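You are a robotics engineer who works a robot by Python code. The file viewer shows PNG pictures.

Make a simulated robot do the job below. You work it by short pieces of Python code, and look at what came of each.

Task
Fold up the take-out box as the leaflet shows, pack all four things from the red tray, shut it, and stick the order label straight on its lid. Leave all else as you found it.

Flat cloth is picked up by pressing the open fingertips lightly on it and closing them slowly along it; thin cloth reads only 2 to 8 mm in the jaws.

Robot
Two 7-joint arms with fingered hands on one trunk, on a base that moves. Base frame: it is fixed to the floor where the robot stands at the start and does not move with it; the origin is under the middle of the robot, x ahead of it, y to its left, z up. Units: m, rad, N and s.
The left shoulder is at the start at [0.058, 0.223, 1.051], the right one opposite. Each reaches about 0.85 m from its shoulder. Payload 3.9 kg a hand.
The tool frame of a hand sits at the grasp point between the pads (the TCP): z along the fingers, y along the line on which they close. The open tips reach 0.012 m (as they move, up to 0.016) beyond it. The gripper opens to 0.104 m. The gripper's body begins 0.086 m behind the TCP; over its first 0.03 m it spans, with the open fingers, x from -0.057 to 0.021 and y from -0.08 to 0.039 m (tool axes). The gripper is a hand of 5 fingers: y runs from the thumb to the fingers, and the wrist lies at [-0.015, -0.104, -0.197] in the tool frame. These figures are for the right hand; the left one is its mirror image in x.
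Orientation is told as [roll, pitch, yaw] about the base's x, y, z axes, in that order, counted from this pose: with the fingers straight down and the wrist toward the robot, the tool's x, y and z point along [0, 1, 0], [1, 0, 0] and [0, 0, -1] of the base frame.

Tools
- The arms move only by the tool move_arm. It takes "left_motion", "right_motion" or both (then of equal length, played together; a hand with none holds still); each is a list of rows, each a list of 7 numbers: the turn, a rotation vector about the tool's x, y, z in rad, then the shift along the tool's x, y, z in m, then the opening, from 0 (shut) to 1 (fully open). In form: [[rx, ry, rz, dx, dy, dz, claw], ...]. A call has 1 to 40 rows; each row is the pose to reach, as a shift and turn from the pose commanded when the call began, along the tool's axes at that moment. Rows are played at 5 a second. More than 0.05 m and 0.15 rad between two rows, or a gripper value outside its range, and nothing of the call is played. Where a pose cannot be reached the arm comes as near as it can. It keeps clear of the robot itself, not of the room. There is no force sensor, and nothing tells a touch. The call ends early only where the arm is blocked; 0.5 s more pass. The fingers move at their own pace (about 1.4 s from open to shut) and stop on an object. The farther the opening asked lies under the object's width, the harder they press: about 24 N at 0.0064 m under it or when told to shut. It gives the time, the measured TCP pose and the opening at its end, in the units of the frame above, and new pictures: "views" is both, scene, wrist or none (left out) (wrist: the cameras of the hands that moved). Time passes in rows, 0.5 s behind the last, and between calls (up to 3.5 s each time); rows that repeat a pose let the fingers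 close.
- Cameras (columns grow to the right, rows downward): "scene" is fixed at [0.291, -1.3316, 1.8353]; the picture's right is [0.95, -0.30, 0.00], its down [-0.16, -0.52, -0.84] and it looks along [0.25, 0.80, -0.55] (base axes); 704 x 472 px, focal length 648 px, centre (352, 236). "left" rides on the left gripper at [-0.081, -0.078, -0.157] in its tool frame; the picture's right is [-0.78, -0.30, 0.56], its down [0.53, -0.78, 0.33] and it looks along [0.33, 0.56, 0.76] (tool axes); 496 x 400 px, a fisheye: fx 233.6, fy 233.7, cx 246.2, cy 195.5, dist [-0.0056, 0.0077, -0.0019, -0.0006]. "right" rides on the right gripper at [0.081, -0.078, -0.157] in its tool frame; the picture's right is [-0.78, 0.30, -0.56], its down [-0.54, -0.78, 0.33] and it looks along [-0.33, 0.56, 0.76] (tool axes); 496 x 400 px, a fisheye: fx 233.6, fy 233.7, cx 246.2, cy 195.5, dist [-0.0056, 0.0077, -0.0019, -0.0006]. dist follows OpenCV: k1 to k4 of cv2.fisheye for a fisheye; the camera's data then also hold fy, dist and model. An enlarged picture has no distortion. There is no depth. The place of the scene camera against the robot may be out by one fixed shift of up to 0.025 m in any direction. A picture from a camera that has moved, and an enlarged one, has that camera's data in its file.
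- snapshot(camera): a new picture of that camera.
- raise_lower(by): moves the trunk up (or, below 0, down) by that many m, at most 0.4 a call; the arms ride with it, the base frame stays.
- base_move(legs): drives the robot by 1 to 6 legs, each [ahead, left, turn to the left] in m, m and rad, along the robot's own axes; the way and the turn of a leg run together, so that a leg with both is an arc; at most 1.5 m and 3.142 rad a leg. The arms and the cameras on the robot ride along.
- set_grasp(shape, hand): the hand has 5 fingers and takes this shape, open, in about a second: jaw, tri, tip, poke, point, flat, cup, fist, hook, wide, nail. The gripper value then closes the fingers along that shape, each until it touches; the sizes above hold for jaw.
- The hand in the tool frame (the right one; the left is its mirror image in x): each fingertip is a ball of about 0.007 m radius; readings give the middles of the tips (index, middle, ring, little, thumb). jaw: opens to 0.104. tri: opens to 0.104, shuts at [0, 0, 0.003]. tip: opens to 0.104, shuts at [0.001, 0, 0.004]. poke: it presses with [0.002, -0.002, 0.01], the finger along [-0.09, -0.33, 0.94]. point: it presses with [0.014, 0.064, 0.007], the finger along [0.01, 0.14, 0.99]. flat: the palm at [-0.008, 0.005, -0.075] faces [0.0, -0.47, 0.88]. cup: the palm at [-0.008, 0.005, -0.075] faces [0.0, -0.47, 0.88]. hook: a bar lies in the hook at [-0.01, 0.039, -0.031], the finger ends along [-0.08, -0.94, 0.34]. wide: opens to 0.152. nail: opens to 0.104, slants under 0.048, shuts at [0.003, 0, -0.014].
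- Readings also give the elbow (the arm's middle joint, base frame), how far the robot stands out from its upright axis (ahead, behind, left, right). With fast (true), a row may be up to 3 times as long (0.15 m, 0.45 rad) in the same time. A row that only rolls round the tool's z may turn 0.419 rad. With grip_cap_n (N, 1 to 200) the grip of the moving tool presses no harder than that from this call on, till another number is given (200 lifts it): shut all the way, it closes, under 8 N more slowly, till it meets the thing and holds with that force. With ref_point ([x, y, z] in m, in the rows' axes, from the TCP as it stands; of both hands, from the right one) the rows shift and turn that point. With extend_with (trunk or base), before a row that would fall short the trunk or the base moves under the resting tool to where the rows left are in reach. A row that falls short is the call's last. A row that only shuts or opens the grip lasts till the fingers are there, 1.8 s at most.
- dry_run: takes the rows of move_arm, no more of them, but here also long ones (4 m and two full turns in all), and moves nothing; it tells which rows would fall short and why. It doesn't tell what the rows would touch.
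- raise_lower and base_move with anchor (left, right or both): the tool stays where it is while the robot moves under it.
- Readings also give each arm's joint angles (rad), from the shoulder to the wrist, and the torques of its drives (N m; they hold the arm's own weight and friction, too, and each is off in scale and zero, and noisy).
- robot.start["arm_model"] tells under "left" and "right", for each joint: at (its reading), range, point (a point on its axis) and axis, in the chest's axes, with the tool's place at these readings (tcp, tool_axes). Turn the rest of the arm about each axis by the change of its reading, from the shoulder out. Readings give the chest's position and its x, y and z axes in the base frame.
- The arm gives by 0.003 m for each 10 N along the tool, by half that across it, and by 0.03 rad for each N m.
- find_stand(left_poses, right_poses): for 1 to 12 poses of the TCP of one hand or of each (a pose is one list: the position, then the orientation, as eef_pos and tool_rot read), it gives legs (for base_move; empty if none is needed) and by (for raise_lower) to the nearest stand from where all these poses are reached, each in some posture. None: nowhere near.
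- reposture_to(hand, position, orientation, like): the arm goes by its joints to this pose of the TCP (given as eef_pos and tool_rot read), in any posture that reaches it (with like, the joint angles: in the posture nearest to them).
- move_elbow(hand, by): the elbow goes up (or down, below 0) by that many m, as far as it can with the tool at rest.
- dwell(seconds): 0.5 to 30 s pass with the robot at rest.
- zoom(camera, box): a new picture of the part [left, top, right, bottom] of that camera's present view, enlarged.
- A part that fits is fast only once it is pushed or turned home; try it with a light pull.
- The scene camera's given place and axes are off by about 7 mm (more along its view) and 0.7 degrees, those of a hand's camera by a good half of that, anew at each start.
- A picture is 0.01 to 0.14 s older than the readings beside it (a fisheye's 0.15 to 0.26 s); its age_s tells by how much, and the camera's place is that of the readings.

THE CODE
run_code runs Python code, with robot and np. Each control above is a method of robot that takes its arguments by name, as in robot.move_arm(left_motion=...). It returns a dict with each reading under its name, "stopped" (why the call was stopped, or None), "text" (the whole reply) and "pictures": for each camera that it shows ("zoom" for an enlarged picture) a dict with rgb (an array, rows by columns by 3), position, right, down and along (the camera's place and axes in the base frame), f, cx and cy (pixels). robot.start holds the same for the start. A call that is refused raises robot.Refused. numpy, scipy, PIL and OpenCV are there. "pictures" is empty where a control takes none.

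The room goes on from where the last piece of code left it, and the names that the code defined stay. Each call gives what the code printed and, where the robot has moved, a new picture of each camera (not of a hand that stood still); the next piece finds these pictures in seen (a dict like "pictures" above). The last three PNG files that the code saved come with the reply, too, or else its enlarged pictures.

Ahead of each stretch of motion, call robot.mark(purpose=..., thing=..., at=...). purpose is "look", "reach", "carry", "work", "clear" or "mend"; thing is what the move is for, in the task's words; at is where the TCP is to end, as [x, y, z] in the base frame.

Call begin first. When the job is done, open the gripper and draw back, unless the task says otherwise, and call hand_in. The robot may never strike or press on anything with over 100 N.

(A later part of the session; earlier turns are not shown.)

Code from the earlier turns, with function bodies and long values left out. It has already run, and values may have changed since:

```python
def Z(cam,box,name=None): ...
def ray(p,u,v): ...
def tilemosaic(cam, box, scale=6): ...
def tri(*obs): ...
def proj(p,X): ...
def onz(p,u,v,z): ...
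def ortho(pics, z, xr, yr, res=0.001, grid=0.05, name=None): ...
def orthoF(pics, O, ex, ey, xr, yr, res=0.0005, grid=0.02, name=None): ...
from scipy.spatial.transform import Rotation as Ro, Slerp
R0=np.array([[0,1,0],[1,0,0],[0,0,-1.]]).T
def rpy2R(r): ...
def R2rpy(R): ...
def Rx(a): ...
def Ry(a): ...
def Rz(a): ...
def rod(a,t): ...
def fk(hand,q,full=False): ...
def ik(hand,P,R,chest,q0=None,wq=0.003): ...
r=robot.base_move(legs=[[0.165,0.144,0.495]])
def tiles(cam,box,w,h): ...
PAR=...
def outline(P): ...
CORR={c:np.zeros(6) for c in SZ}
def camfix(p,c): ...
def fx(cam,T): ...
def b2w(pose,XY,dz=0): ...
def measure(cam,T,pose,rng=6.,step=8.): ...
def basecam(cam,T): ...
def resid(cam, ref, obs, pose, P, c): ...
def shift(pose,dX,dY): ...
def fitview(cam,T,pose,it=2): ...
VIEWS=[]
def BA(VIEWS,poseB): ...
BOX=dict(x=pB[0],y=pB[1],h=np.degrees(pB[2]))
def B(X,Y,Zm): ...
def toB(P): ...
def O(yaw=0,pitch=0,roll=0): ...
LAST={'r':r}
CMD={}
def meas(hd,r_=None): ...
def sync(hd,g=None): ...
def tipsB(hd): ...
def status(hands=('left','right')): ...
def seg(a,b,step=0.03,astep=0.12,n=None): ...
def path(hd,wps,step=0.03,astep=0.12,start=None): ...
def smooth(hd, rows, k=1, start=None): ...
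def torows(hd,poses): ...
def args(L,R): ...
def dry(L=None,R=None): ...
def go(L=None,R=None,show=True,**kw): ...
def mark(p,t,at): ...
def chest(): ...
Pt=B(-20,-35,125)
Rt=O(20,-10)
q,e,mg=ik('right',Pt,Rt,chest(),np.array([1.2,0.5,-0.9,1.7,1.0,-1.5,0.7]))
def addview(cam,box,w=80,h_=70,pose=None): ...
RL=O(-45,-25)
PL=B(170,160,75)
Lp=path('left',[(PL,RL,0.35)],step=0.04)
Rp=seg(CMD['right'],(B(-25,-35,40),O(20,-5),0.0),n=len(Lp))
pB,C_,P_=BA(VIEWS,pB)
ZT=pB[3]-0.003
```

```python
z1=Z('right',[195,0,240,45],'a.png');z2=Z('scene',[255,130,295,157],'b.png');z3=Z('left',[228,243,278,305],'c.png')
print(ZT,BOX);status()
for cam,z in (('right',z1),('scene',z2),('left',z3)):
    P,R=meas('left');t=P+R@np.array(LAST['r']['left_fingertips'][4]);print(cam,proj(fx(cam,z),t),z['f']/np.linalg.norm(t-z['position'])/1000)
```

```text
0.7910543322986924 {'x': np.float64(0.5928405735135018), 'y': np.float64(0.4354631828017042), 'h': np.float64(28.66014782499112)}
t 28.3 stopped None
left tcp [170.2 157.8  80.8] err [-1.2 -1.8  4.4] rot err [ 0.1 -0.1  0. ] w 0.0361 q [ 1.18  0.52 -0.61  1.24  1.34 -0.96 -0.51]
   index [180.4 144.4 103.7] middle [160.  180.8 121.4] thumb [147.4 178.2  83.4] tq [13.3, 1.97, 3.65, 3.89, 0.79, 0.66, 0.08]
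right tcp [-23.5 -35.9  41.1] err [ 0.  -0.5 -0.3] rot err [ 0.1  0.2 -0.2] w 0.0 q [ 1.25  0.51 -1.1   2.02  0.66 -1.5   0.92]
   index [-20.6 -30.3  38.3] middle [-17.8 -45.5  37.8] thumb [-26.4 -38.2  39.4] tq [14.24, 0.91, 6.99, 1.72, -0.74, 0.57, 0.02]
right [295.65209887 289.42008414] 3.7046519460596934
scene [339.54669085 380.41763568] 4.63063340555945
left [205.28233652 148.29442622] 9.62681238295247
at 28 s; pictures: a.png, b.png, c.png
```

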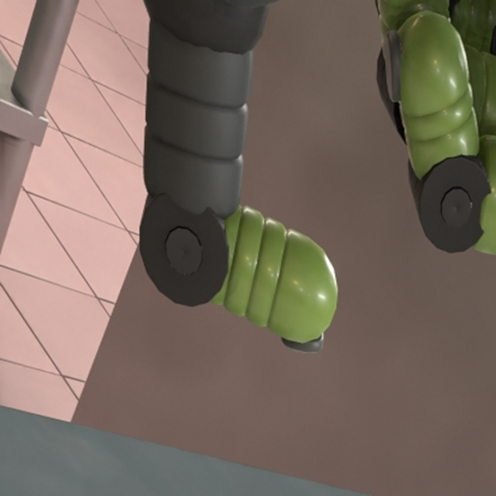

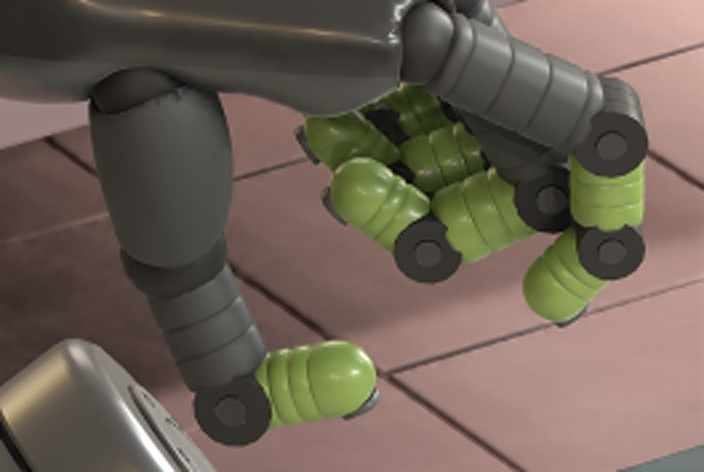

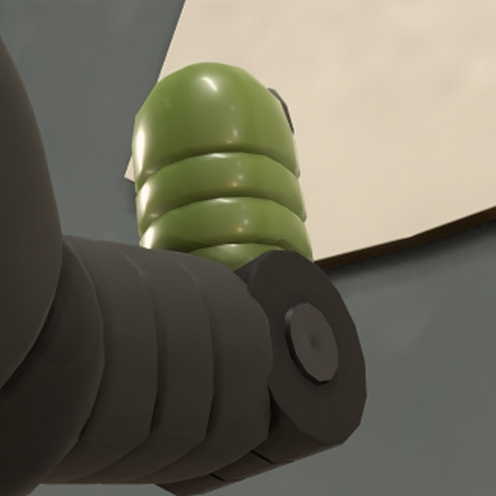

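```python
def tipT(hd,i): return np.array(LAST['r'][hd+'_fingertips'][i])
def at(tip,XYZ,R): return B(*XYZ)-R@tip
sync('left');thL=tipT('left',4);RL=O(-45,-28)
Lp=path('left',[(at(thL,(164,156,25),RL),RL,None,0.025),(at(thL,(165,155,11.5),RL),RL,None,0.007)])
Pr=B(-23.5,-35.5,12.5)
Rp=path('right',[(B(-23.5,-35.5,20),None,None,0.011),(Pr,None,None,0.003)])
mark('reach','take-out box',Lp[-1][0])
go(Lp,Rp);print(LAST['r']['left_fingertips'],LAST['r']['right_fingertips'])
Z('left',[215,225,295,315],'a.png');Z('right',[190,60,250,120],'b.png')
```

```text
t 29.7 stopped None
left tcp [189.1 134.5  12.4] err [1.2 0.  1.9] rot err [-0.1  0.1 -0.1] w 0.0361 q [ 1.1   0.43 -0.62  1.09  1.4  -0.8  -0.71]
   index [198.5 122.   36.1] middle [177.6 159.   51.7] thumb [166.2 155.   13.4] tq [11.65, 0.8, 2.24, 3.34, 0.51, 0.42, -0.01]
right tcp [-22.6 -36.9  14. ] err [ 0.9 -1.4  1.5] rot err [ 0.3  0.2 -0.2] w 0.0 q [ 1.2   0.52 -1.13  2.    0.6  -1.44  0.92]
   index [-20.4 -29.1   9.1] middle [-16.9 -46.5  10.7] thumb [-21.1 -37.6  12.8] tq [13.18, 1.64, 6.89, 1.89, -0.77, 0.65, -0.03]
[[-0.0022, 0.0248, -0.0136], [0.0091, -0.0041, -0.0466], [0.0261, -0.0062, -0.0547], [0.036, -0.0082, -0.0625], [-0.0017, -0.0266, -0.0152]] [[0.0066, 0.0043, 0.0054], [-0.011, 0.0018, 0.0035], [-0.027, 0.0036, 0.0021], [-0.0424, 0.0049, -0.012], [-0.0011, 0.0011, 0.0013]]
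at 30 s; pictures: scene, right, left, a.png, b.png
```

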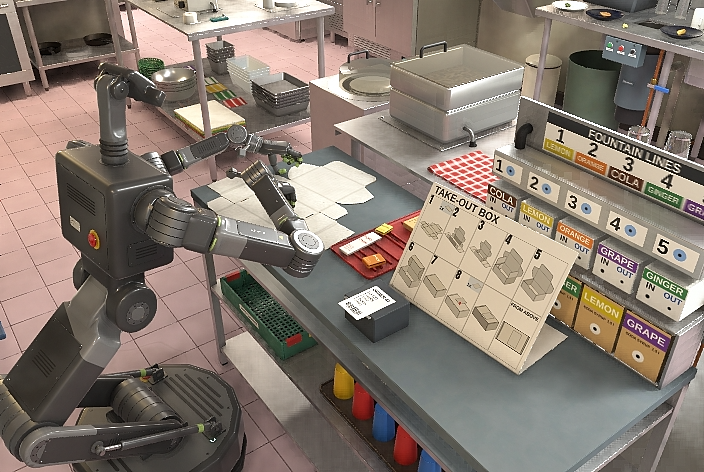

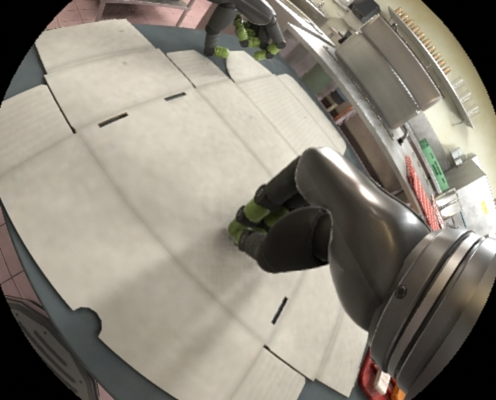

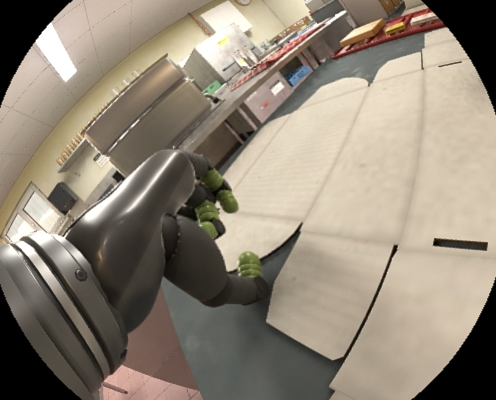

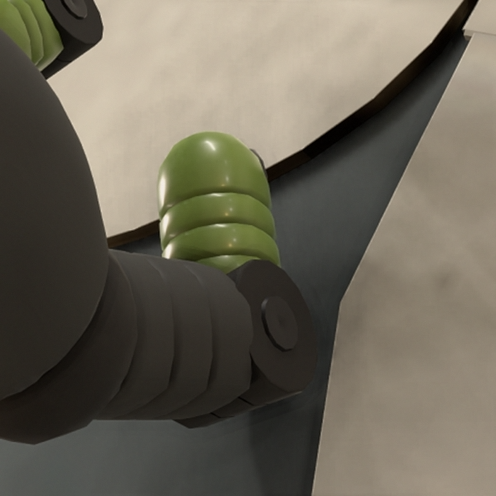

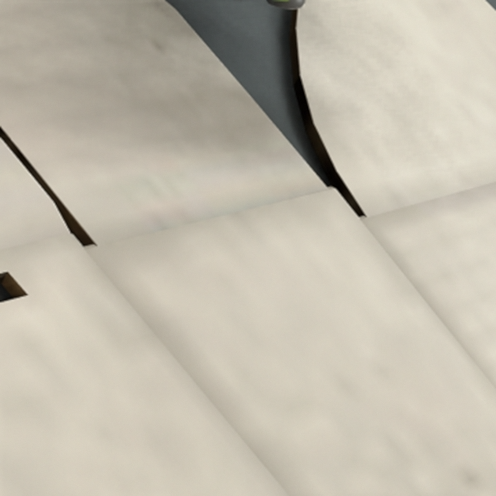

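```python
T1=addview('left',[250,40,496,400]);T2=addview('right',[0,10,330,400])
pB,C_,P_=BA(VIEWS,pB);CORR.update(C_);PAR.update(P_)
BOX.update(x=pB[0],y=pB[1],h=np.degrees(pB[2]));ZT=pB[3]-0.003
status()
Z('right',[195,20,255,80],'a.png');Z('right',[205,195,275,265],'b.png');Z('scene',[245,135,325,205],'c.png')
```

```text
left 72 [0.5926 0.4347 0.5015 0.792 ] 0.12
right 148 [0.5932 0.4351 0.4997 0.7922] 0.17
A [0.5923 0.4356 0.4992 0.793 ] B [0.5934 0.4361 0.4995 0.793 ] sd [0.0006 0.0009 0.002  0.0015]
left [-0.0058  0.0036  0.0038 -0.0003  0.0011  0.0011]
right [ 0.0057  0.0061 -0.0018  0.0012  0.0024  0.0028]
scene [ 0.0009 -0.0071 -0.0001  0.0134 -0.0138  0.0081]
{'a': np.float64(68.4), 'b': np.float64(279.4), 'c': np.float64(74.5), 'd': np.float64(194.5), 'e': np.float64(185.1), 'f': np.float64(152.3), 'g': np.float64(176.2), 'h': np.float64(102.6), 'i': np.float64(368.7), 's0': np.float64(109.5), 's1': np.float64(114.1), 's2': np.float64(23.5), 's3': np.float64(54.0), 'j': np.float64(71.7), 'k': np.float64(147.2), 'l': np.float64(150.3), 'm': np.float64(147.3), 'n': np.float64(150.1), 'o': np.float64(266.8), 'p': np.float64(290.9)}
[np.float64(0.06), np.float64(0.06), np.float64(0.07), np.float64(0.11), np.float64(0.05), np.float64(0.06), np.float64(0.08), np.float64(0.12), np.float64(0.04), np.float64(0.12), np.float64(0.09)]
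[0.0007 0.0009 0.0007 0.0006 0.001  0.0011]
t 29.7 stopped None
left tcp [188.2 134.4  13.5] err [1.2 0.  1.9] rot err [-0.1  0.1 -0.1] w 0.0361 q [ 1.1   0.43 -0.62  1.09  1.4  -0.8  -0.71]
   index [197.6 121.8  37.1] middle [176.7 158.9  52.7] thumb [165.4 154.8  14.4] tq [11.65, 0.8, 2.24, 3.34, 0.51, 0.42, -0.01]
right tcp [-23.4 -37.3  15.1] err [ 0.9 -1.4  1.5] rot err [ 0.3  0.2 -0.2] w 0.0 q [ 1.2   0.52 -1.13  2.    0.6  -1.44  0.92]
   index [-21.2 -29.4  10.1] middle [-17.7 -46.9  11.7] thumb [-21.9 -37.9  13.9] tq [13.18, 1.64, 6.89, 1.89, -0.77, 0.65, -0.03]
at 30 s; pictures: a.png, b.png, c.png
```

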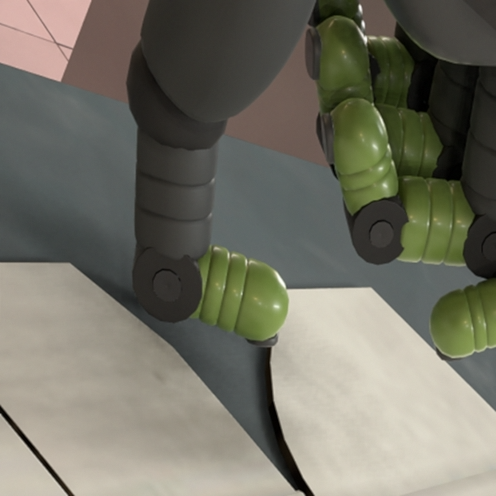

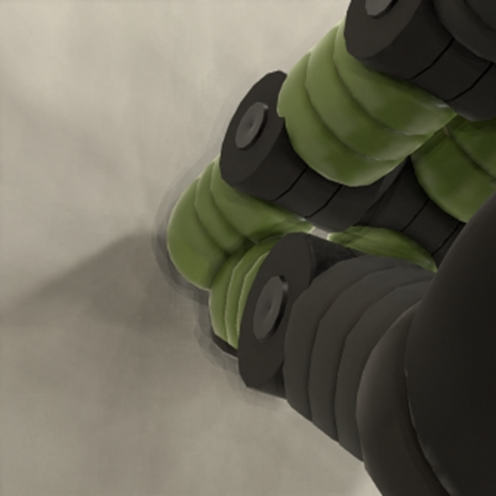

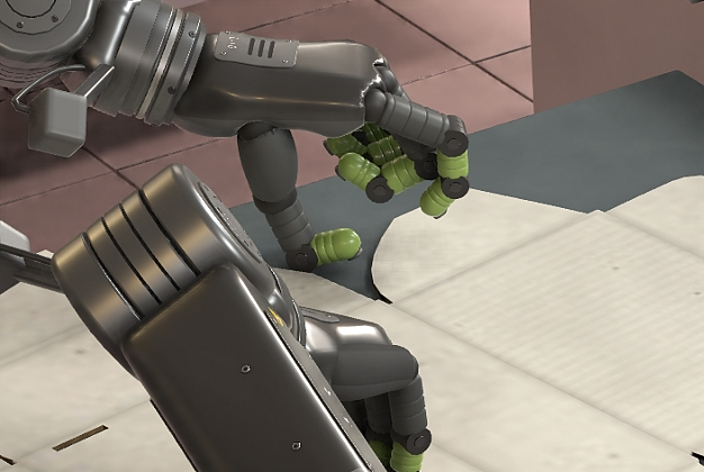

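```python
def rel(hd,dX=0,dY=0,dZ=0,step=0.003,g=None,R=None):
    return path(hd,[(CMD[hd][0]+Rz(BOX['h'])@np.array([dX,dY,dZ])/1000,R,g,step)])
Lp=rel('left',-1,1,-4,0.0025);Rp=rel('right',0,0,-3,0.002)
mark('reach','take-out box',Lp[-1][0])
go(Lp,Rp);print(LAST['r']['left_fingertips'],LAST['r']['right_fingertips'])
Z('left',[215,225,295,315],'a.png');Z('right',[195,20,255,80],'b.png')
```

```text
t 30.3 stopped None
left tcp [188.  134.   12.7] err [ 2.  -1.4  5.1] rot err [0.2 0.2 0.1] w 0.0361 q [ 1.1   0.43 -0.62  1.08  1.4  -0.8  -0.71]
   index [197.5 121.4  36.2] middle [176.4 158.3  52. ] thumb [167.9 153.1  14.6] tq [9.47, 1.38, 1.08, 2.11, 0.02, -0.32, -0.02]
right tcp [-23.7 -37.3  14.8] err [ 0.5 -1.5  4.2] rot err [ 0.4 -0.  -0.1] w 0.0 q [ 1.19  0.52 -1.13  2.    0.6  -1.44  0.92]
   index [-21.5 -29.4   9.8] middle [-18.  -46.9  11.4] thumb [-22.2 -37.9  13.6] tq [10.56, 1.11, 4.69, 1.53, -0.12, 0.26, -0.04]
[[-0.0022, 0.0248, -0.0136], [0.0091, -0.0041, -0.0466], [0.0261, -0.0062, -0.0547], [0.036, -0.0082, -0.0625], [-0.0007, -0.0236, -0.0146]] [[0.0066, 0.0043, 0.0054], [-0.011, 0.0018, 0.0035], [-0.027, 0.0036, 0.0021], [-0.0424, 0.0049, -0.012], [-0.0011, 0.0011, 0.0013]]
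at 30 s; pictures: scene, a.png, b.png
```

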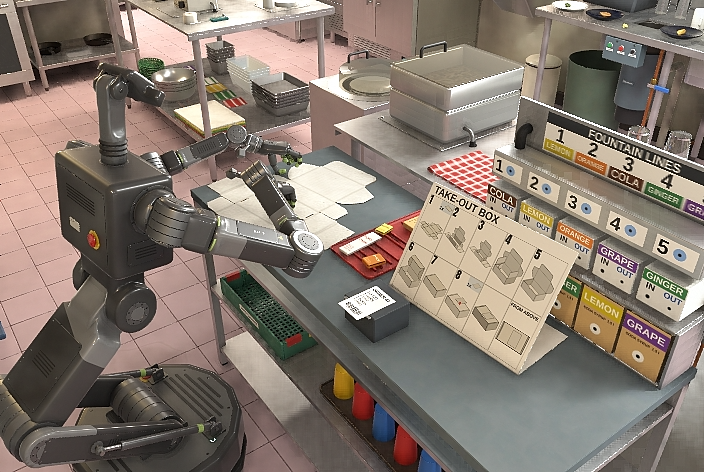

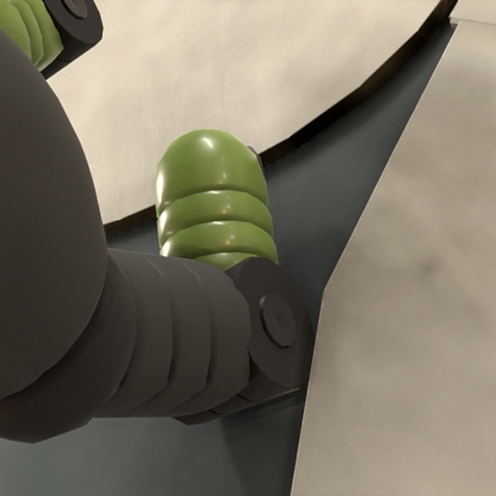

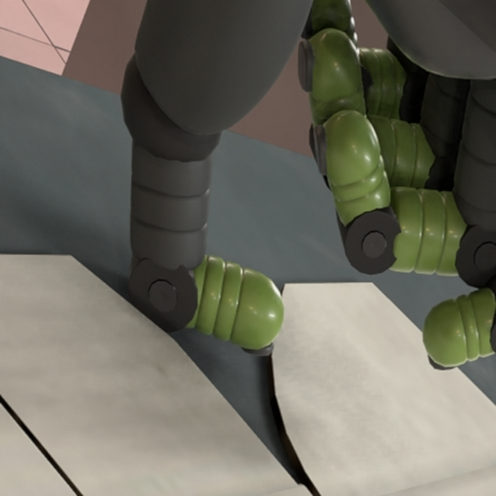

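```python
zl=Z('left',[215,225,295,315],'a.png');zr=Z('right',[205,40,245,80],'b.png');zs=Z('scene',[272,150,302,170],'c.png')
zr0=Z('right',[195,20,255,80])
def triB(*obs):
    X,e=tri(*[(fx(c,z),u,v) for c,z,u,v in obs]);return toB(X).round(1),(e*1000).round(1)
print('screw',triB(('left',zl,278,318),('right',zr0,163,296)))
print('ball',triB(('left',zl,213,180),('right',zr0,252,316)))
print('nail corner',triB(('left',zl,257,150),('right',zr0,268,352)))
print('ear corner',triB(('left',zl,325,288),('right',zr0,175,338)))
```

```text
screw (array([145.7, 167.1,   8.6]), array([0.3, 0.3]))
ball (array([166.3, 155.4,  13.5]), array([0.1, 0.1]))
nail corner (array([166.5, 147.6,  10. ]), array([0.7, 0.7]))
ear corner (array([146.6, 160.2,   3.4]), array([0.5, 0.5]))
at 30 s; pictures: a.png, b.png, c.png
```

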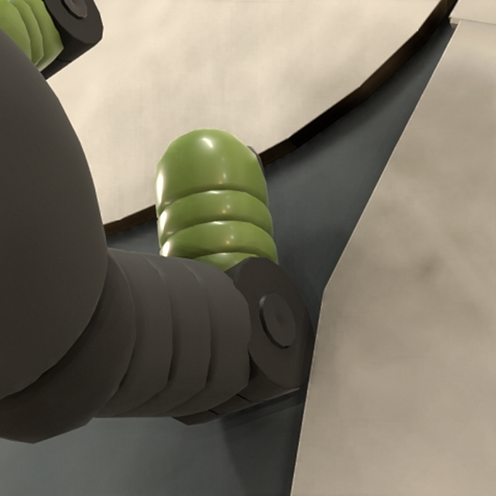

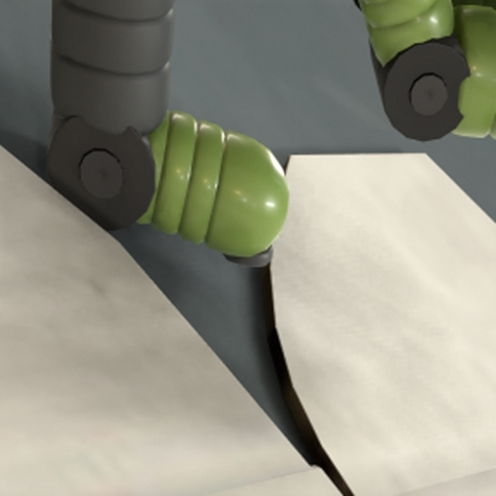

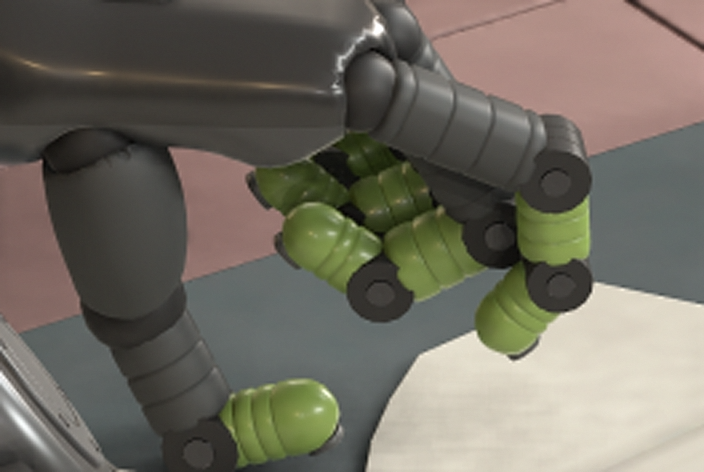

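```python
thL=np.array([-0.0017,-0.0315,-0.0150]);RL=O(-54,-8)
Lp=path('left',[(CMD['left'][0]+[0,0,0.009],None,0.37,0.01),(at(thL,(181,170,16),RL),RL,0.45,0.01),(at(thL,(181,170,7.5),RL),RL,0.45,0.003)])
mark('reach','take-out box',Lp[-1][0])
go(Lp);print(LAST['r']['left_fingertips'])
zl=Z('left',[215,225,295,315],'a.png');zr=Z('right',[205,30,265,90],'b.png');zs=Z('scene',[262,140,322,180],'c.png')
```

```text
t 32.1 stopped None
left tcp [203.6 144.1  -1.6] err [ 1.7 -0.   1.3] rot err [-0.   0.1  0.2] w 0.0469 q [ 1.44  0.22 -0.74  0.48  1.39 -1.11 -0.96]
   index [218.7 121.3  16.2] middle [204.8 157.9  43.9] thumb [183.1 169.4   7.2] tq [13.55, -1.24, 0.97, 3.28, 0.72, 0.33, -0.01]
[[-0.0013, 0.0295, -0.0139], [0.0091, -0.0041, -0.0466], [0.0261, -0.0062, -0.0547], [0.036, -0.0082, -0.0625], [-0.0016, -0.0311, -0.0132]]
at 32 s; pictures: scene, left, a.png, b.png, c.png
```

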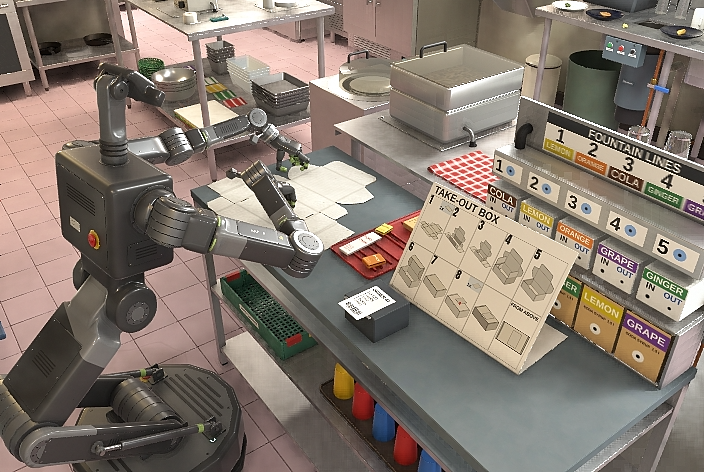

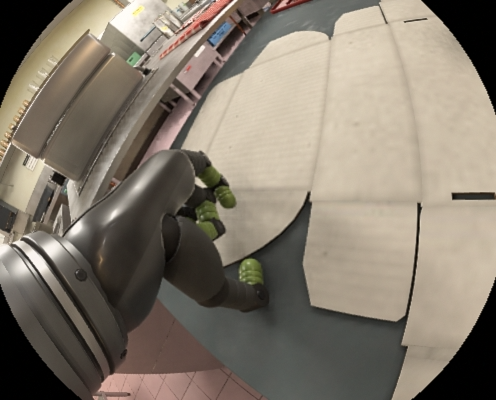

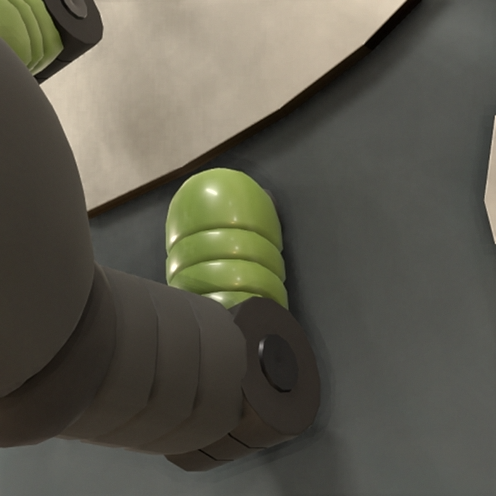

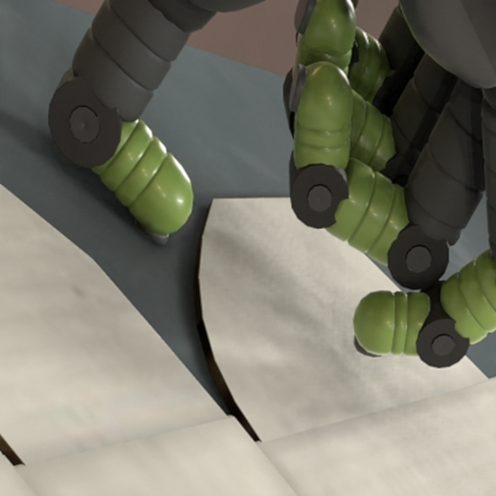

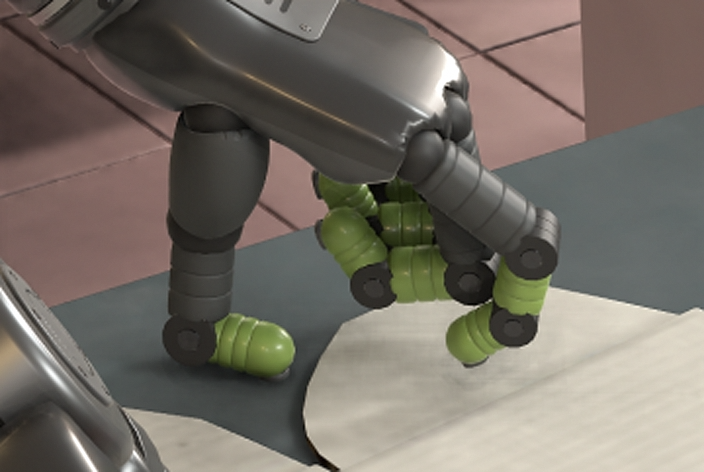

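```python
Lp=path('left',[(CMD['left'][0]+Rz(BOX['h'])@np.array([2,-3,-1.3])/1000,None,None,0.004),(CMD['left'][0]+Rz(BOX['h'])@np.array([8.5,-12,-1.3])/1000,None,None,0.002)])
mark('work','take-out box',Lp[-1][0])
go(Lp);print(LAST['r']['left_fingertips'])
zl=Z('left',[215,225,295,315],'a.png');zr=Z('right',[205,30,265,90],'b.png');zs=Z('scene',[262,140,322,180],'c.png')
```

```text
t 33.8 stopped None
left tcp [210.6 132.6  -2.3] err [0.2 0.6 1.9] rot err [-0.   0.2  0. ] w 0.045 q [ 1.5   0.14 -0.73  0.31  1.39 -1.09 -1.04]
   index [225.6 109.8  15.5] middle [211.9 146.5  43.2] thumb [190.1 158.1   6.5] tq [13.24, -2.74, 0.76, 3.33, 1.12, 0.33, 0.02]
[[-0.0013, 0.0295, -0.0139], [0.0091, -0.0041, -0.0466], [0.0261, -0.0062, -0.0547], [0.036, -0.0082, -0.0625], [-0.0016, -0.0311, -0.0132]]
at 34 s; pictures: scene, left, a.png, b.png, c.png
```

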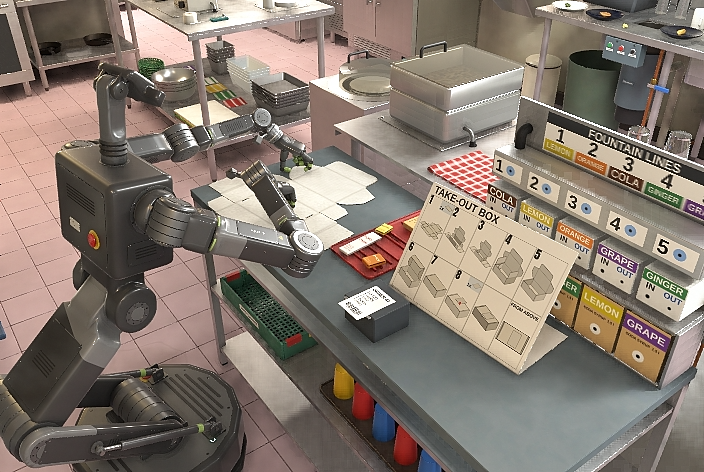

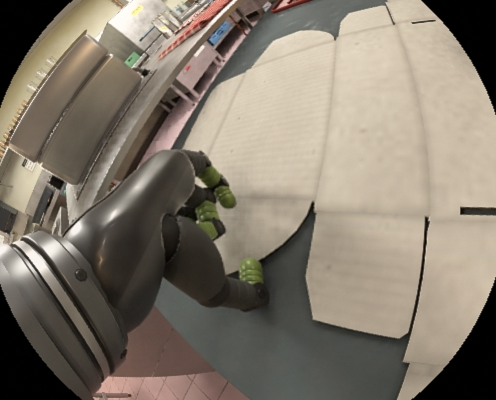

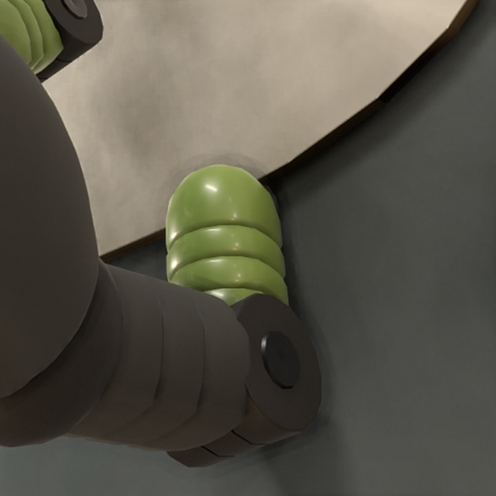

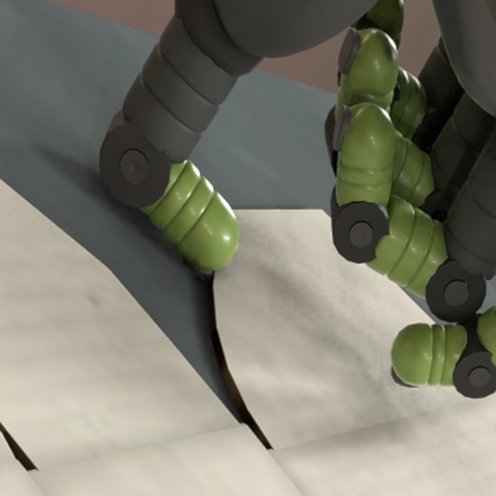

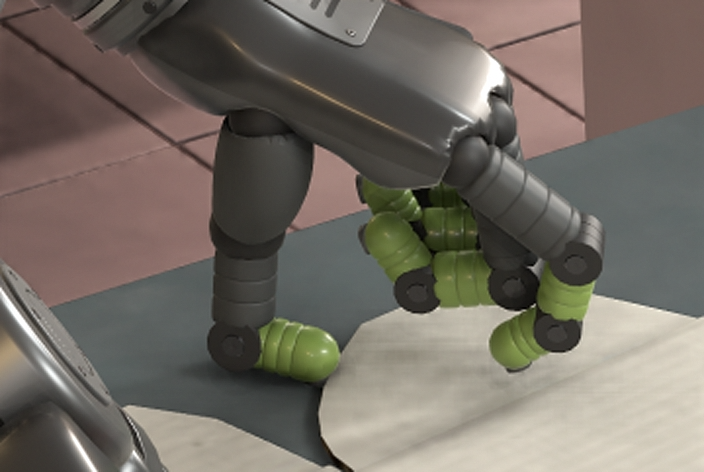

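```python
TRn=tiles('right',[0,10,330,400],80,70);TLn=tiles('left',[220,20,496,400],70,76)
ob,ps=fitview('right',TRn,pB.copy());print(toB([ps[0],ps[1],ps[3]]),np.degrees(ps[2]-pB[2]))
ob,ps=fitview('left',TLn,ps);print(toB([ps[0],ps[1],ps[3]]),np.degrees(ps[2]-pB[2]))
zr=Z('right',[220,50,242,72],'a.png');zs=Z('scene',[280,162,300,176],'b.png');zl=Z('left',[232,245,277,290],'c.png')
```

```text
right 141 [0.5935 0.435  0.488  0.793 ] 0.17
[-0.40220862 -1.00462328  2.92160428] -0.658397395660857
left 75 [0.594  0.4337 0.4829 0.793 ] 0.08
[-0.54792637 -2.40507702  2.9602561 ] -0.9524991280742551
at 34 s; pictures: a.png, b.png, c.png
```

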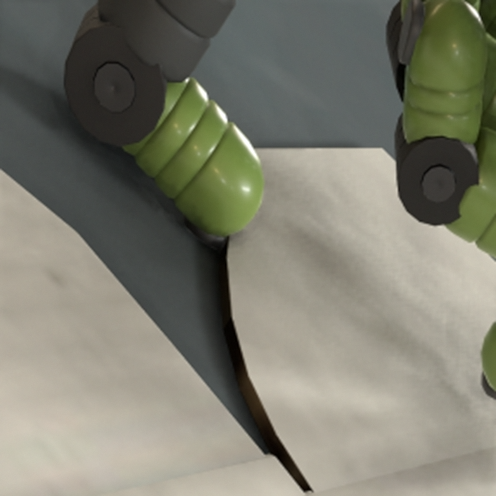

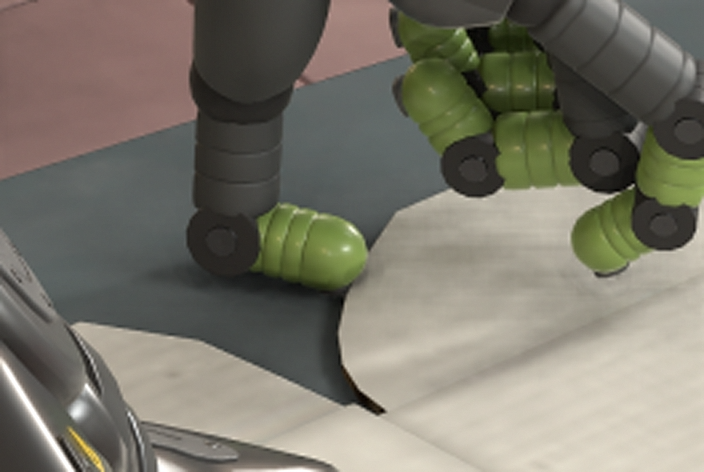

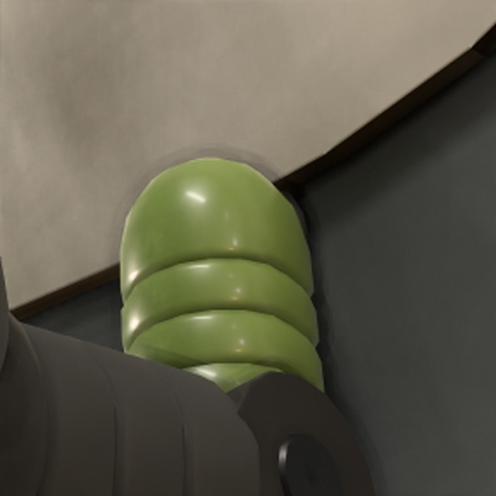

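```python
thL=np.array([-0.0016,-0.0311,-0.0140])
t0=toB(CMD['left'][0]+CMD['left'][1]@thL);print(t0)
d=np.array([.59,-.81,0]);R1=O(-54,-13);R2=O(-54,-20)
Lp=path('left',[(at(thL,t0+d*2+[0,0,4],R1),R1,None,0.002),(at(thL,t0+d*4.5+[0,0,13],R2),R2,None,0.003)])
Rp=rel('right',0,0,-2,0.002)
mark('work','take-out box',Lp[-1][0])
go(Lp,Rp);print(LAST['r']['left_fingertips'])
zl=Z('left',[215,225,295,315],'a.png');zr=Z('right',[205,30,265,90],'b.png');zs=Z('scene',[262,140,322,180],'c.png')
```

```text
[189.89553158 157.62572764   5.26540117]
t 36.1 stopped None
left tcp [213.9 127.3  15.4] err [ 0.1 -0.1 -0.4] rot err [-0.   0.2 -0. ] w 0.0459 q [ 1.36  0.25 -0.62  0.58  1.48 -1.03 -1.04]
   index [226.4 107.9  38.5] middle [209.8 148.6  57.8] thumb [192.8 154.5  18.9] tq [15.31, -0.54, 1.85, 4.05, 1.24, 0.27, 0.04]
right tcp [-23.3 -36.7  14.6] err [ 0.9 -0.9  6. ] rot err [ 0.6  0.  -0.2] w 0.0 q [ 1.19  0.52 -1.13  2.01  0.59 -1.43  0.92]
   index [-21.2 -29.4  11.2] middle [-18.4 -46.5  11.5] thumb [-21.8 -37.3  13.4] tq [9.5, 1.98, 3.13, 0.79, 0.28, -0.2, -0.1]
[[-0.0013, 0.0295, -0.0139], [0.0091, -0.0041, -0.0466], [0.0261, -0.0062, -0.0547], [0.036, -0.0082, -0.0625], [-0.0011, -0.0312, -0.015]]
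at 36 s; pictures: scene, left, a.png, b.png, c.png
```

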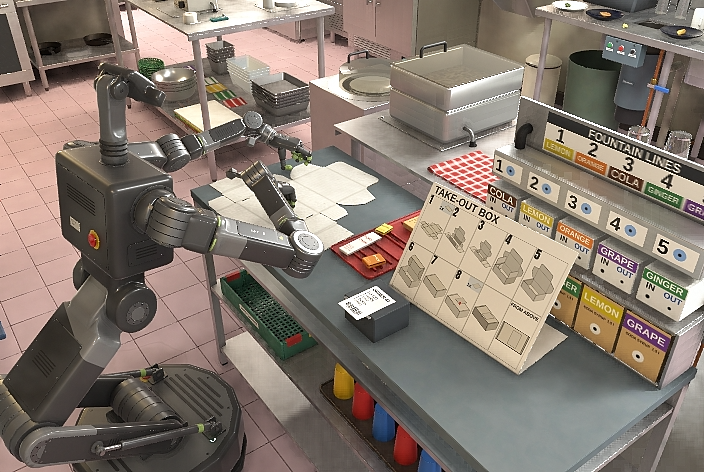

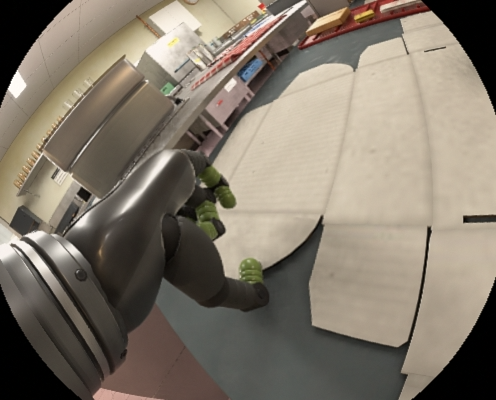

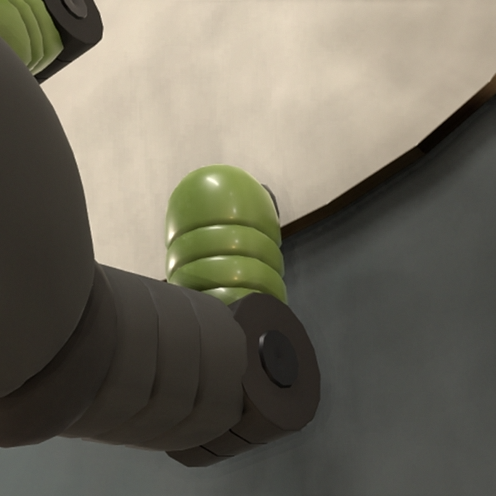

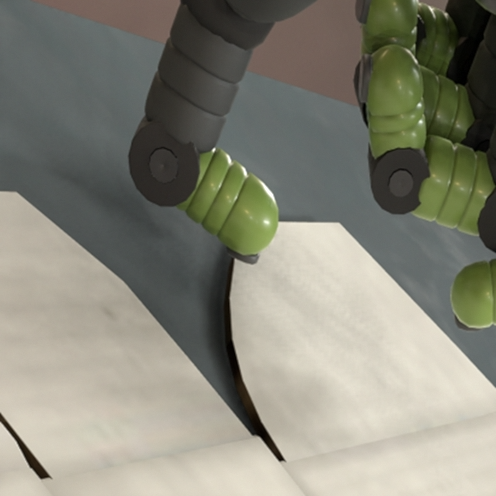

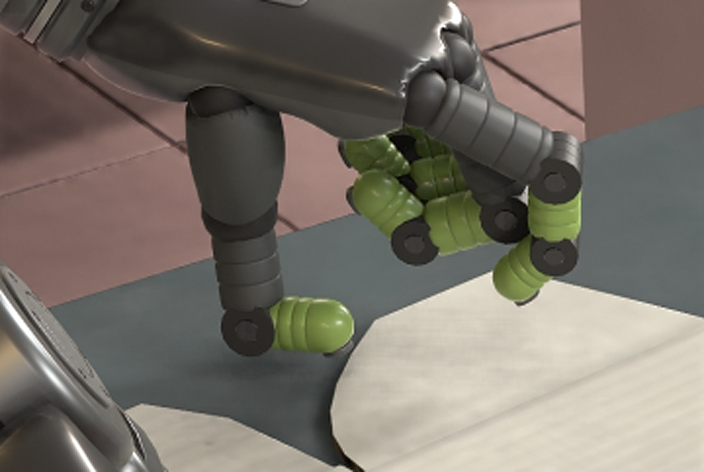

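```python
Rp=rel('right',0,0,2.5,0.003)
Rp+=path('right',[(Rp[-1][0]+Rz(BOX['h'])@np.array([-25,94,0])/1000,None,None,0.012)],start=Rp[-1])
RL=O(-45,-10)
Lp=smooth('left',path('left',[(B(195,160,55),O(-52,-18),None,0.02),(B(140,330,70),RL,None,0.025)]))
mark('carry','take-out box',Rp[-1][0])
go(Lp,Rp)
LAST['r']=robot.set_grasp(shape='flat',hand='left');print(LAST['r']['left_fingertips'],LAST['r']['left_width']);status()
```

```text
t 39.0 stopped None
left tcp [140.6 331.1  68.7] err [ 0.6  1.1 -1.3] rot err [-0.4  0.2 -0.4] w 0.0464 q [ 1.3   0.7  -0.61  0.98  1.46 -1.28 -0.78]
   index [158.5 311.3  87.5] middle [138.9 346.4 113.8] thumb [116.5 354.1  78. ] tq [13.09, 2.41, 3.06, 3.3, 0.95, 0.43, 0.06]
right tcp [-48.2  59.7  14. ] err [1.1 1.5 2.9] rot err [ 0.5  0.1 -0.2] w 0.0 q [ 1.22  0.24 -1.22  1.92  0.48 -1.57  1.04]
   index [-46.1  66.9  10.6] middle [-43.3  49.9  10.9] thumb [-46.7  59.1  12.8] tq [10.95, -1.71, 4.06, 1.46, 0.07, 0.46, -0.02]
[[-0.0108, 0.0923, -0.0206], [0.0102, 0.103, -0.017], [0.0317, 0.0923, -0.0192], [0.0556, 0.0677, -0.0274], [-0.0476, 0.0511, -0.0458]] 0.096
t 39.9 stopped None
left tcp [140.8 330.8  68.7] err [ 0.8  0.8 -1.3] rot err [-0.4  0.2 -0.4] w 0.096 q [ 1.3   0.7  -0.61  0.98  1.46 -1.28 -0.78]
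   index [194.6 261.2 105. ] middle [217.4 268.  103.1] thumb [136.9 267.5 123. ] tq [12.78, 3.02, 3.45, 3.6, 1.21, 0.59, 0.05]
right tcp [-48.2  59.7  14. ] err [1.1 1.5 2.9] rot err [ 0.5  0.1 -0.2] w 0.0 q [ 1.22  0.24 -1.22  1.92  0.48 -1.57  1.04]
   index [-46.1  66.9  10.6] middle [-43.3  49.9  10.9] thumb [-46.7  59.1  12.8] tq [10.55, -1.73, 4.08, 1.46, 0.11, 0.5, 0.05]
at 40 s; pictures: scene, right, left
```

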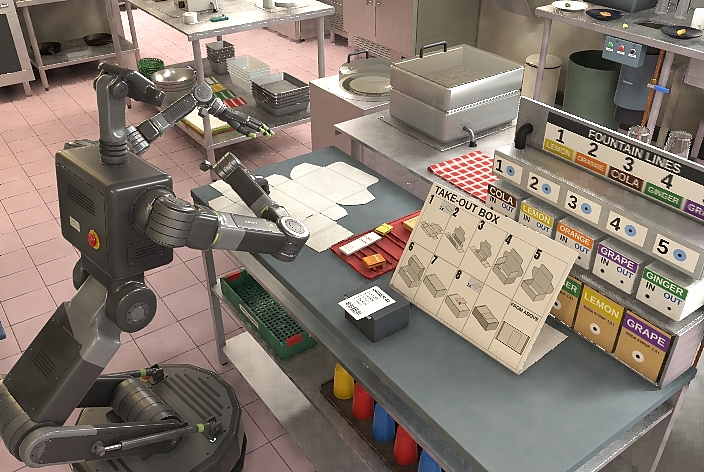

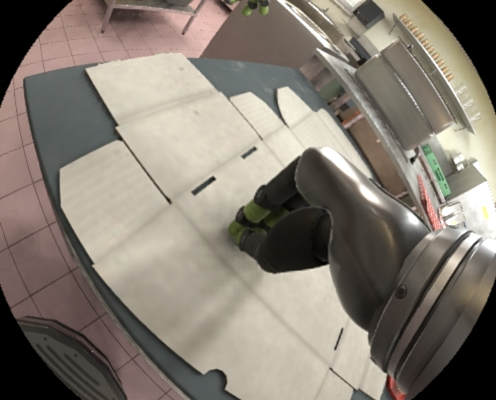

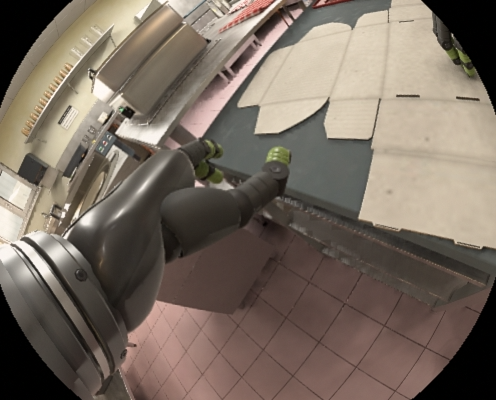

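```python
TLn=tiles('left',[230,0,496,260],67,65);TRn=tiles('right',[20,40,400,400],76,72)
p0=pB.copy();p0[2]-=0.025
ob,ps=fitview('left',TLn,p0);ob,ps=fitview('left',TLn,ps);print(toB([ps[0],ps[1],ps[3]]),np.degrees(ps[2]-pB[2]))
ob,ps2=fitview('right',TRn,ps);print(toB([ps2[0],ps2[1],ps2[3]]),np.degrees(ps2[2]-pB[2]))
def EX(): return Rz(BOX['h'])[:,0],Rz(BOX['h'])[:,1]
orthoF(fx('right',TRn)+fx('left',TLn),B(0,0,0),*EX(),[-0.20,0.40],[-0.2,0.32],name='a.png')
Z('scene',[195,75,295,150],'b.png')
```

```text
left 128 [0.5949 0.4363 0.4686 0.7951] 0.12
left 128 [0.5949 0.4363 0.4687 0.7951] 0.14
[ 1.41427394 -0.59440876  5.05732913] -1.7664379981873675
right 124 [0.5949 0.4385 0.4724 0.7935] 0.12
[2.4910172  1.37159151 3.47689294] -1.5530541268194953
at 40 s; pictures: a.png, b.png
```

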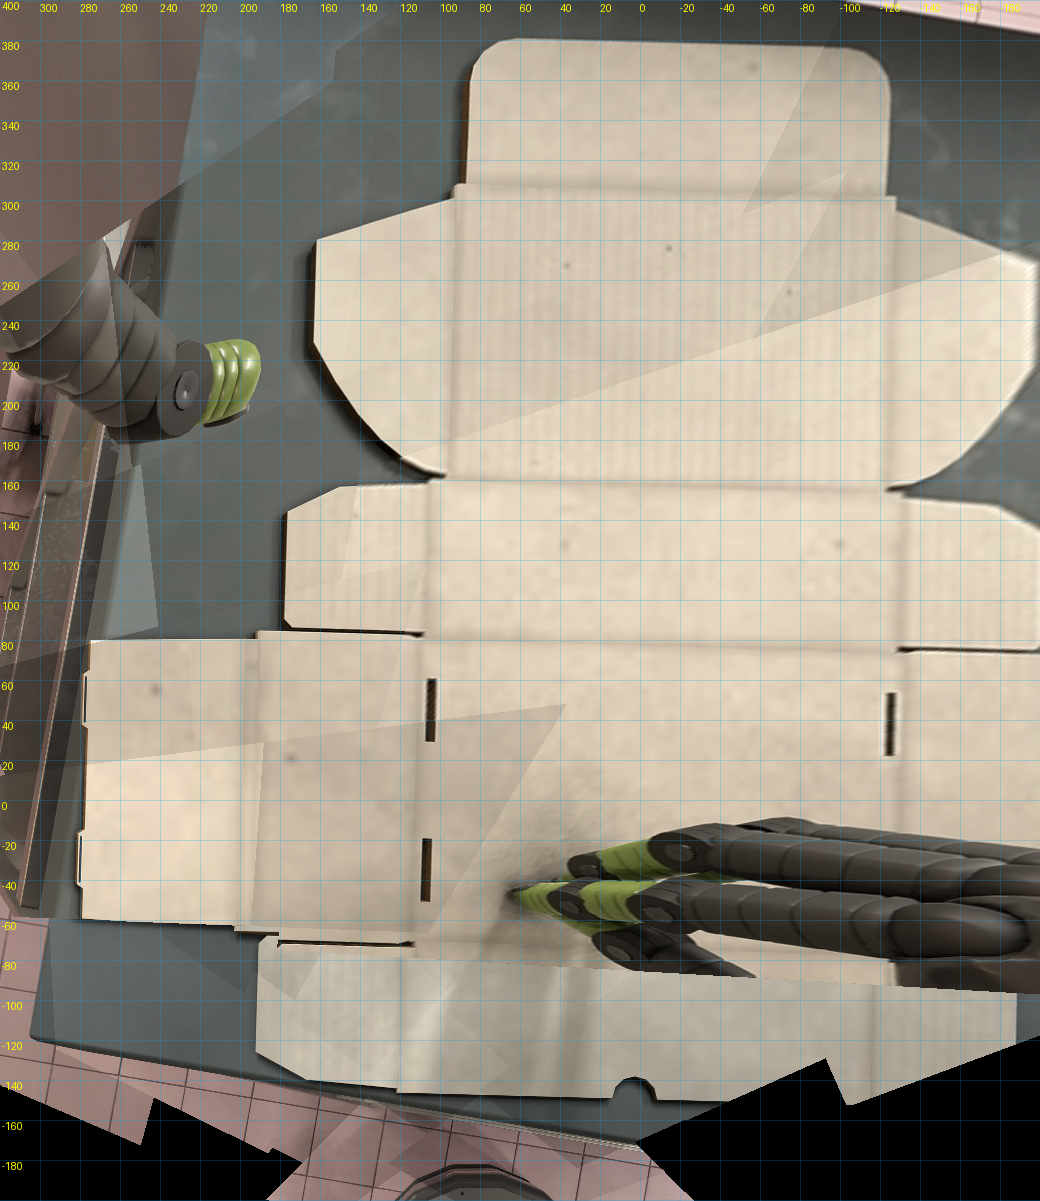

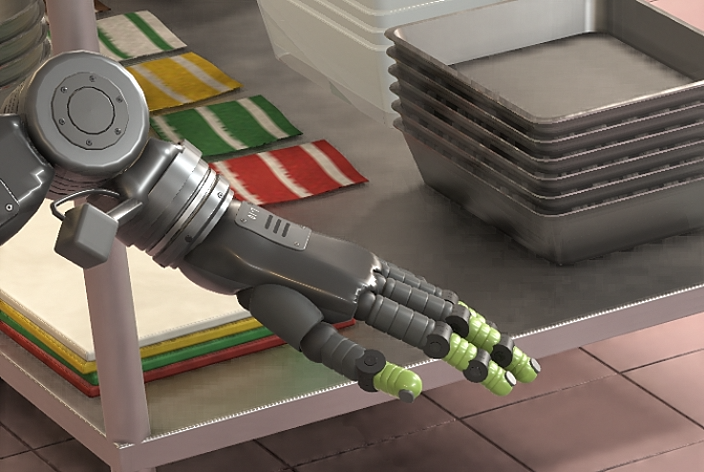

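```python
midL=np.array([0.0102,0.103,-0.017]);idxL=np.array([-0.0108,0.0923,-0.0206])
RL=O(-60,-9)
Lp=smooth('left',path('left',[(at(midL,(128,72,40),RL),RL,None,0.03)]))
Lp+=path('left',[(at(midL,(128,70,16),RL),RL,None,0.012),(at(midL,(128,70,8),RL),RL,None,0.004)],start=Lp[-1])
Rp=path('right',[(B(-48,58,32),O(22,-12),None,0.008),(B(-42,60,32),O(25,-18),None,0.008)])
dry(Lp,Rp)
mark('reach','take-out box',Lp[-1][0])
go(Lp,Rp);print(LAST['r']['left_fingertips'])
```

```text
every row is in reach
left fingertips at the last pose, as now bent (base frame): [[0.652, 0.547, 0.798], [0.673, 0.558, 0.797], [0.674, 0.583, 0.797], [0.664, 0.618, 0.801], [0.595, 0.538, 0.816]]
right fingertips at the last pose, as now bent (base frame): [[0.526, 0.476, 0.82], [0.538, 0.464, 0.82], [0.552, 0.456, 0.823], [0.563, 0.445, 0.836], [0.529, 0.468, 0.822]]
t 42.6 stopped None
left tcp [ 69.4 150.5 -26.3] err [-0.3 -0.2 -1.4] rot err [-0.1  0.3 -0.2] w 0.096 q [ 1.04  0.6  -0.73  1.4   1.38 -1.13 -0.61]
   index [104.7  65.3  13.2] middle [129.9  68.4   9. ] thumb [58.4 88.2 28.7] tq [11.37, 2.65, 4.23, 3.36, 0.92, 0.64, 0.03]
right tcp [-41.8  59.3  32.7] err [ 0.2 -0.7  0.7] rot err [ 0.   0.4 -0.2] w 0.0 q [ 1.18  0.32 -1.25  2.04  0.3  -1.41  1.04]
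   index [-39.8  66.9  30.3] middle [-34.6  50.5  29.9] thumb [-40.   58.9  31.7] tq [13.13, -0.26, 6.63, 2.26, -0.96, 0.56, 0.02]
[[-0.0119, 0.0964, -0.025], [0.0115, 0.1055, -0.0195], [0.0321, 0.0985, -0.0251], [0.0554, 0.076, -0.0373], [-0.0408, 0.0564, -0.0467]]
at 43 s; pictures: scene, right, left
```

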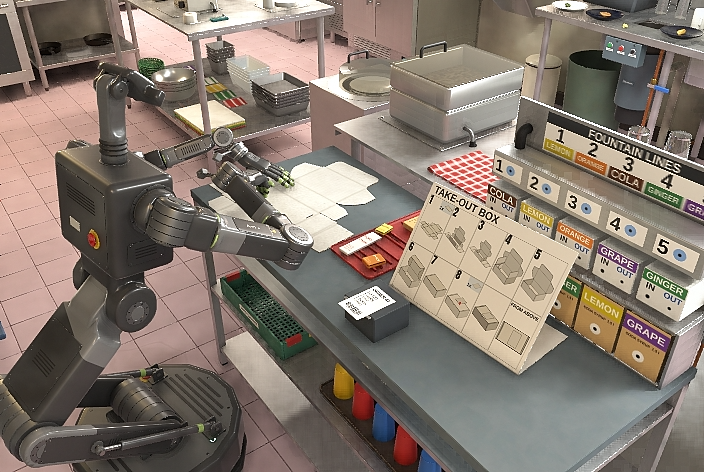

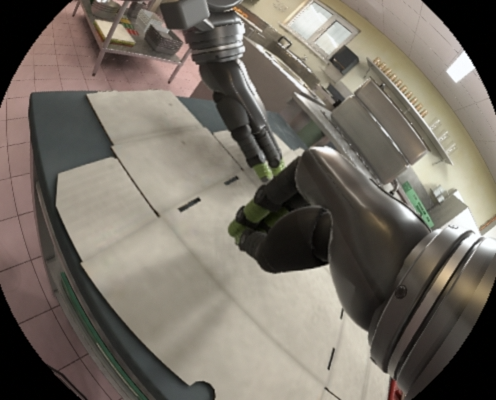

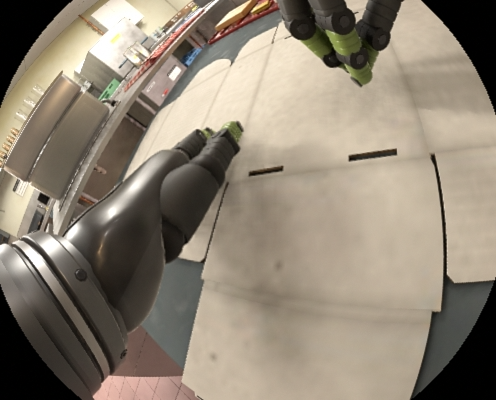

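```python
Lp=rel('left',0,0,-4,0.002)
Lp+=path('left',[(Lp[-1][0]+Rz(BOX['h'])@np.array([-8,40,0])/1000,None,None,0.01)],start=Lp[-1])
mark('carry','take-out box',Lp[-1][0])
go(Lp);print(LAST['r']['left_fingertips'])
TRn=tiles('right',[20,70,400,400],76,66)
orthoF(fx('right',TRn),B(0,0,3),*EX(),[-0.20,0.40],[-0.2,0.36],res=0.0008,name='a.png')
```

```text
t 44.5 stopped None
left tcp [ 61.7 191.2 -29.7] err [ 0.   0.5 -0.8] rot err [-0.3 -0.2 -0.2] w 0.096 q [ 1.    0.68 -0.68  1.41  1.44 -1.15 -0.7 ]
   index [ 96.7 106.3  10.6] middle [122.3 107.2   8.9] thumb [ 50.3 129.3  25.6] tq [10.68, 3.83, 3.32, 2.69, 0.36, 0.02, 0.09]
[[-0.0119, 0.0964, -0.025], [0.0108, 0.108, -0.0214], [0.0327, 0.0982, -0.0236], [0.0554, 0.076, -0.0373], [-0.0408, 0.0564, -0.0467]]
at 45 s; pictures: scene, left, a.png
```

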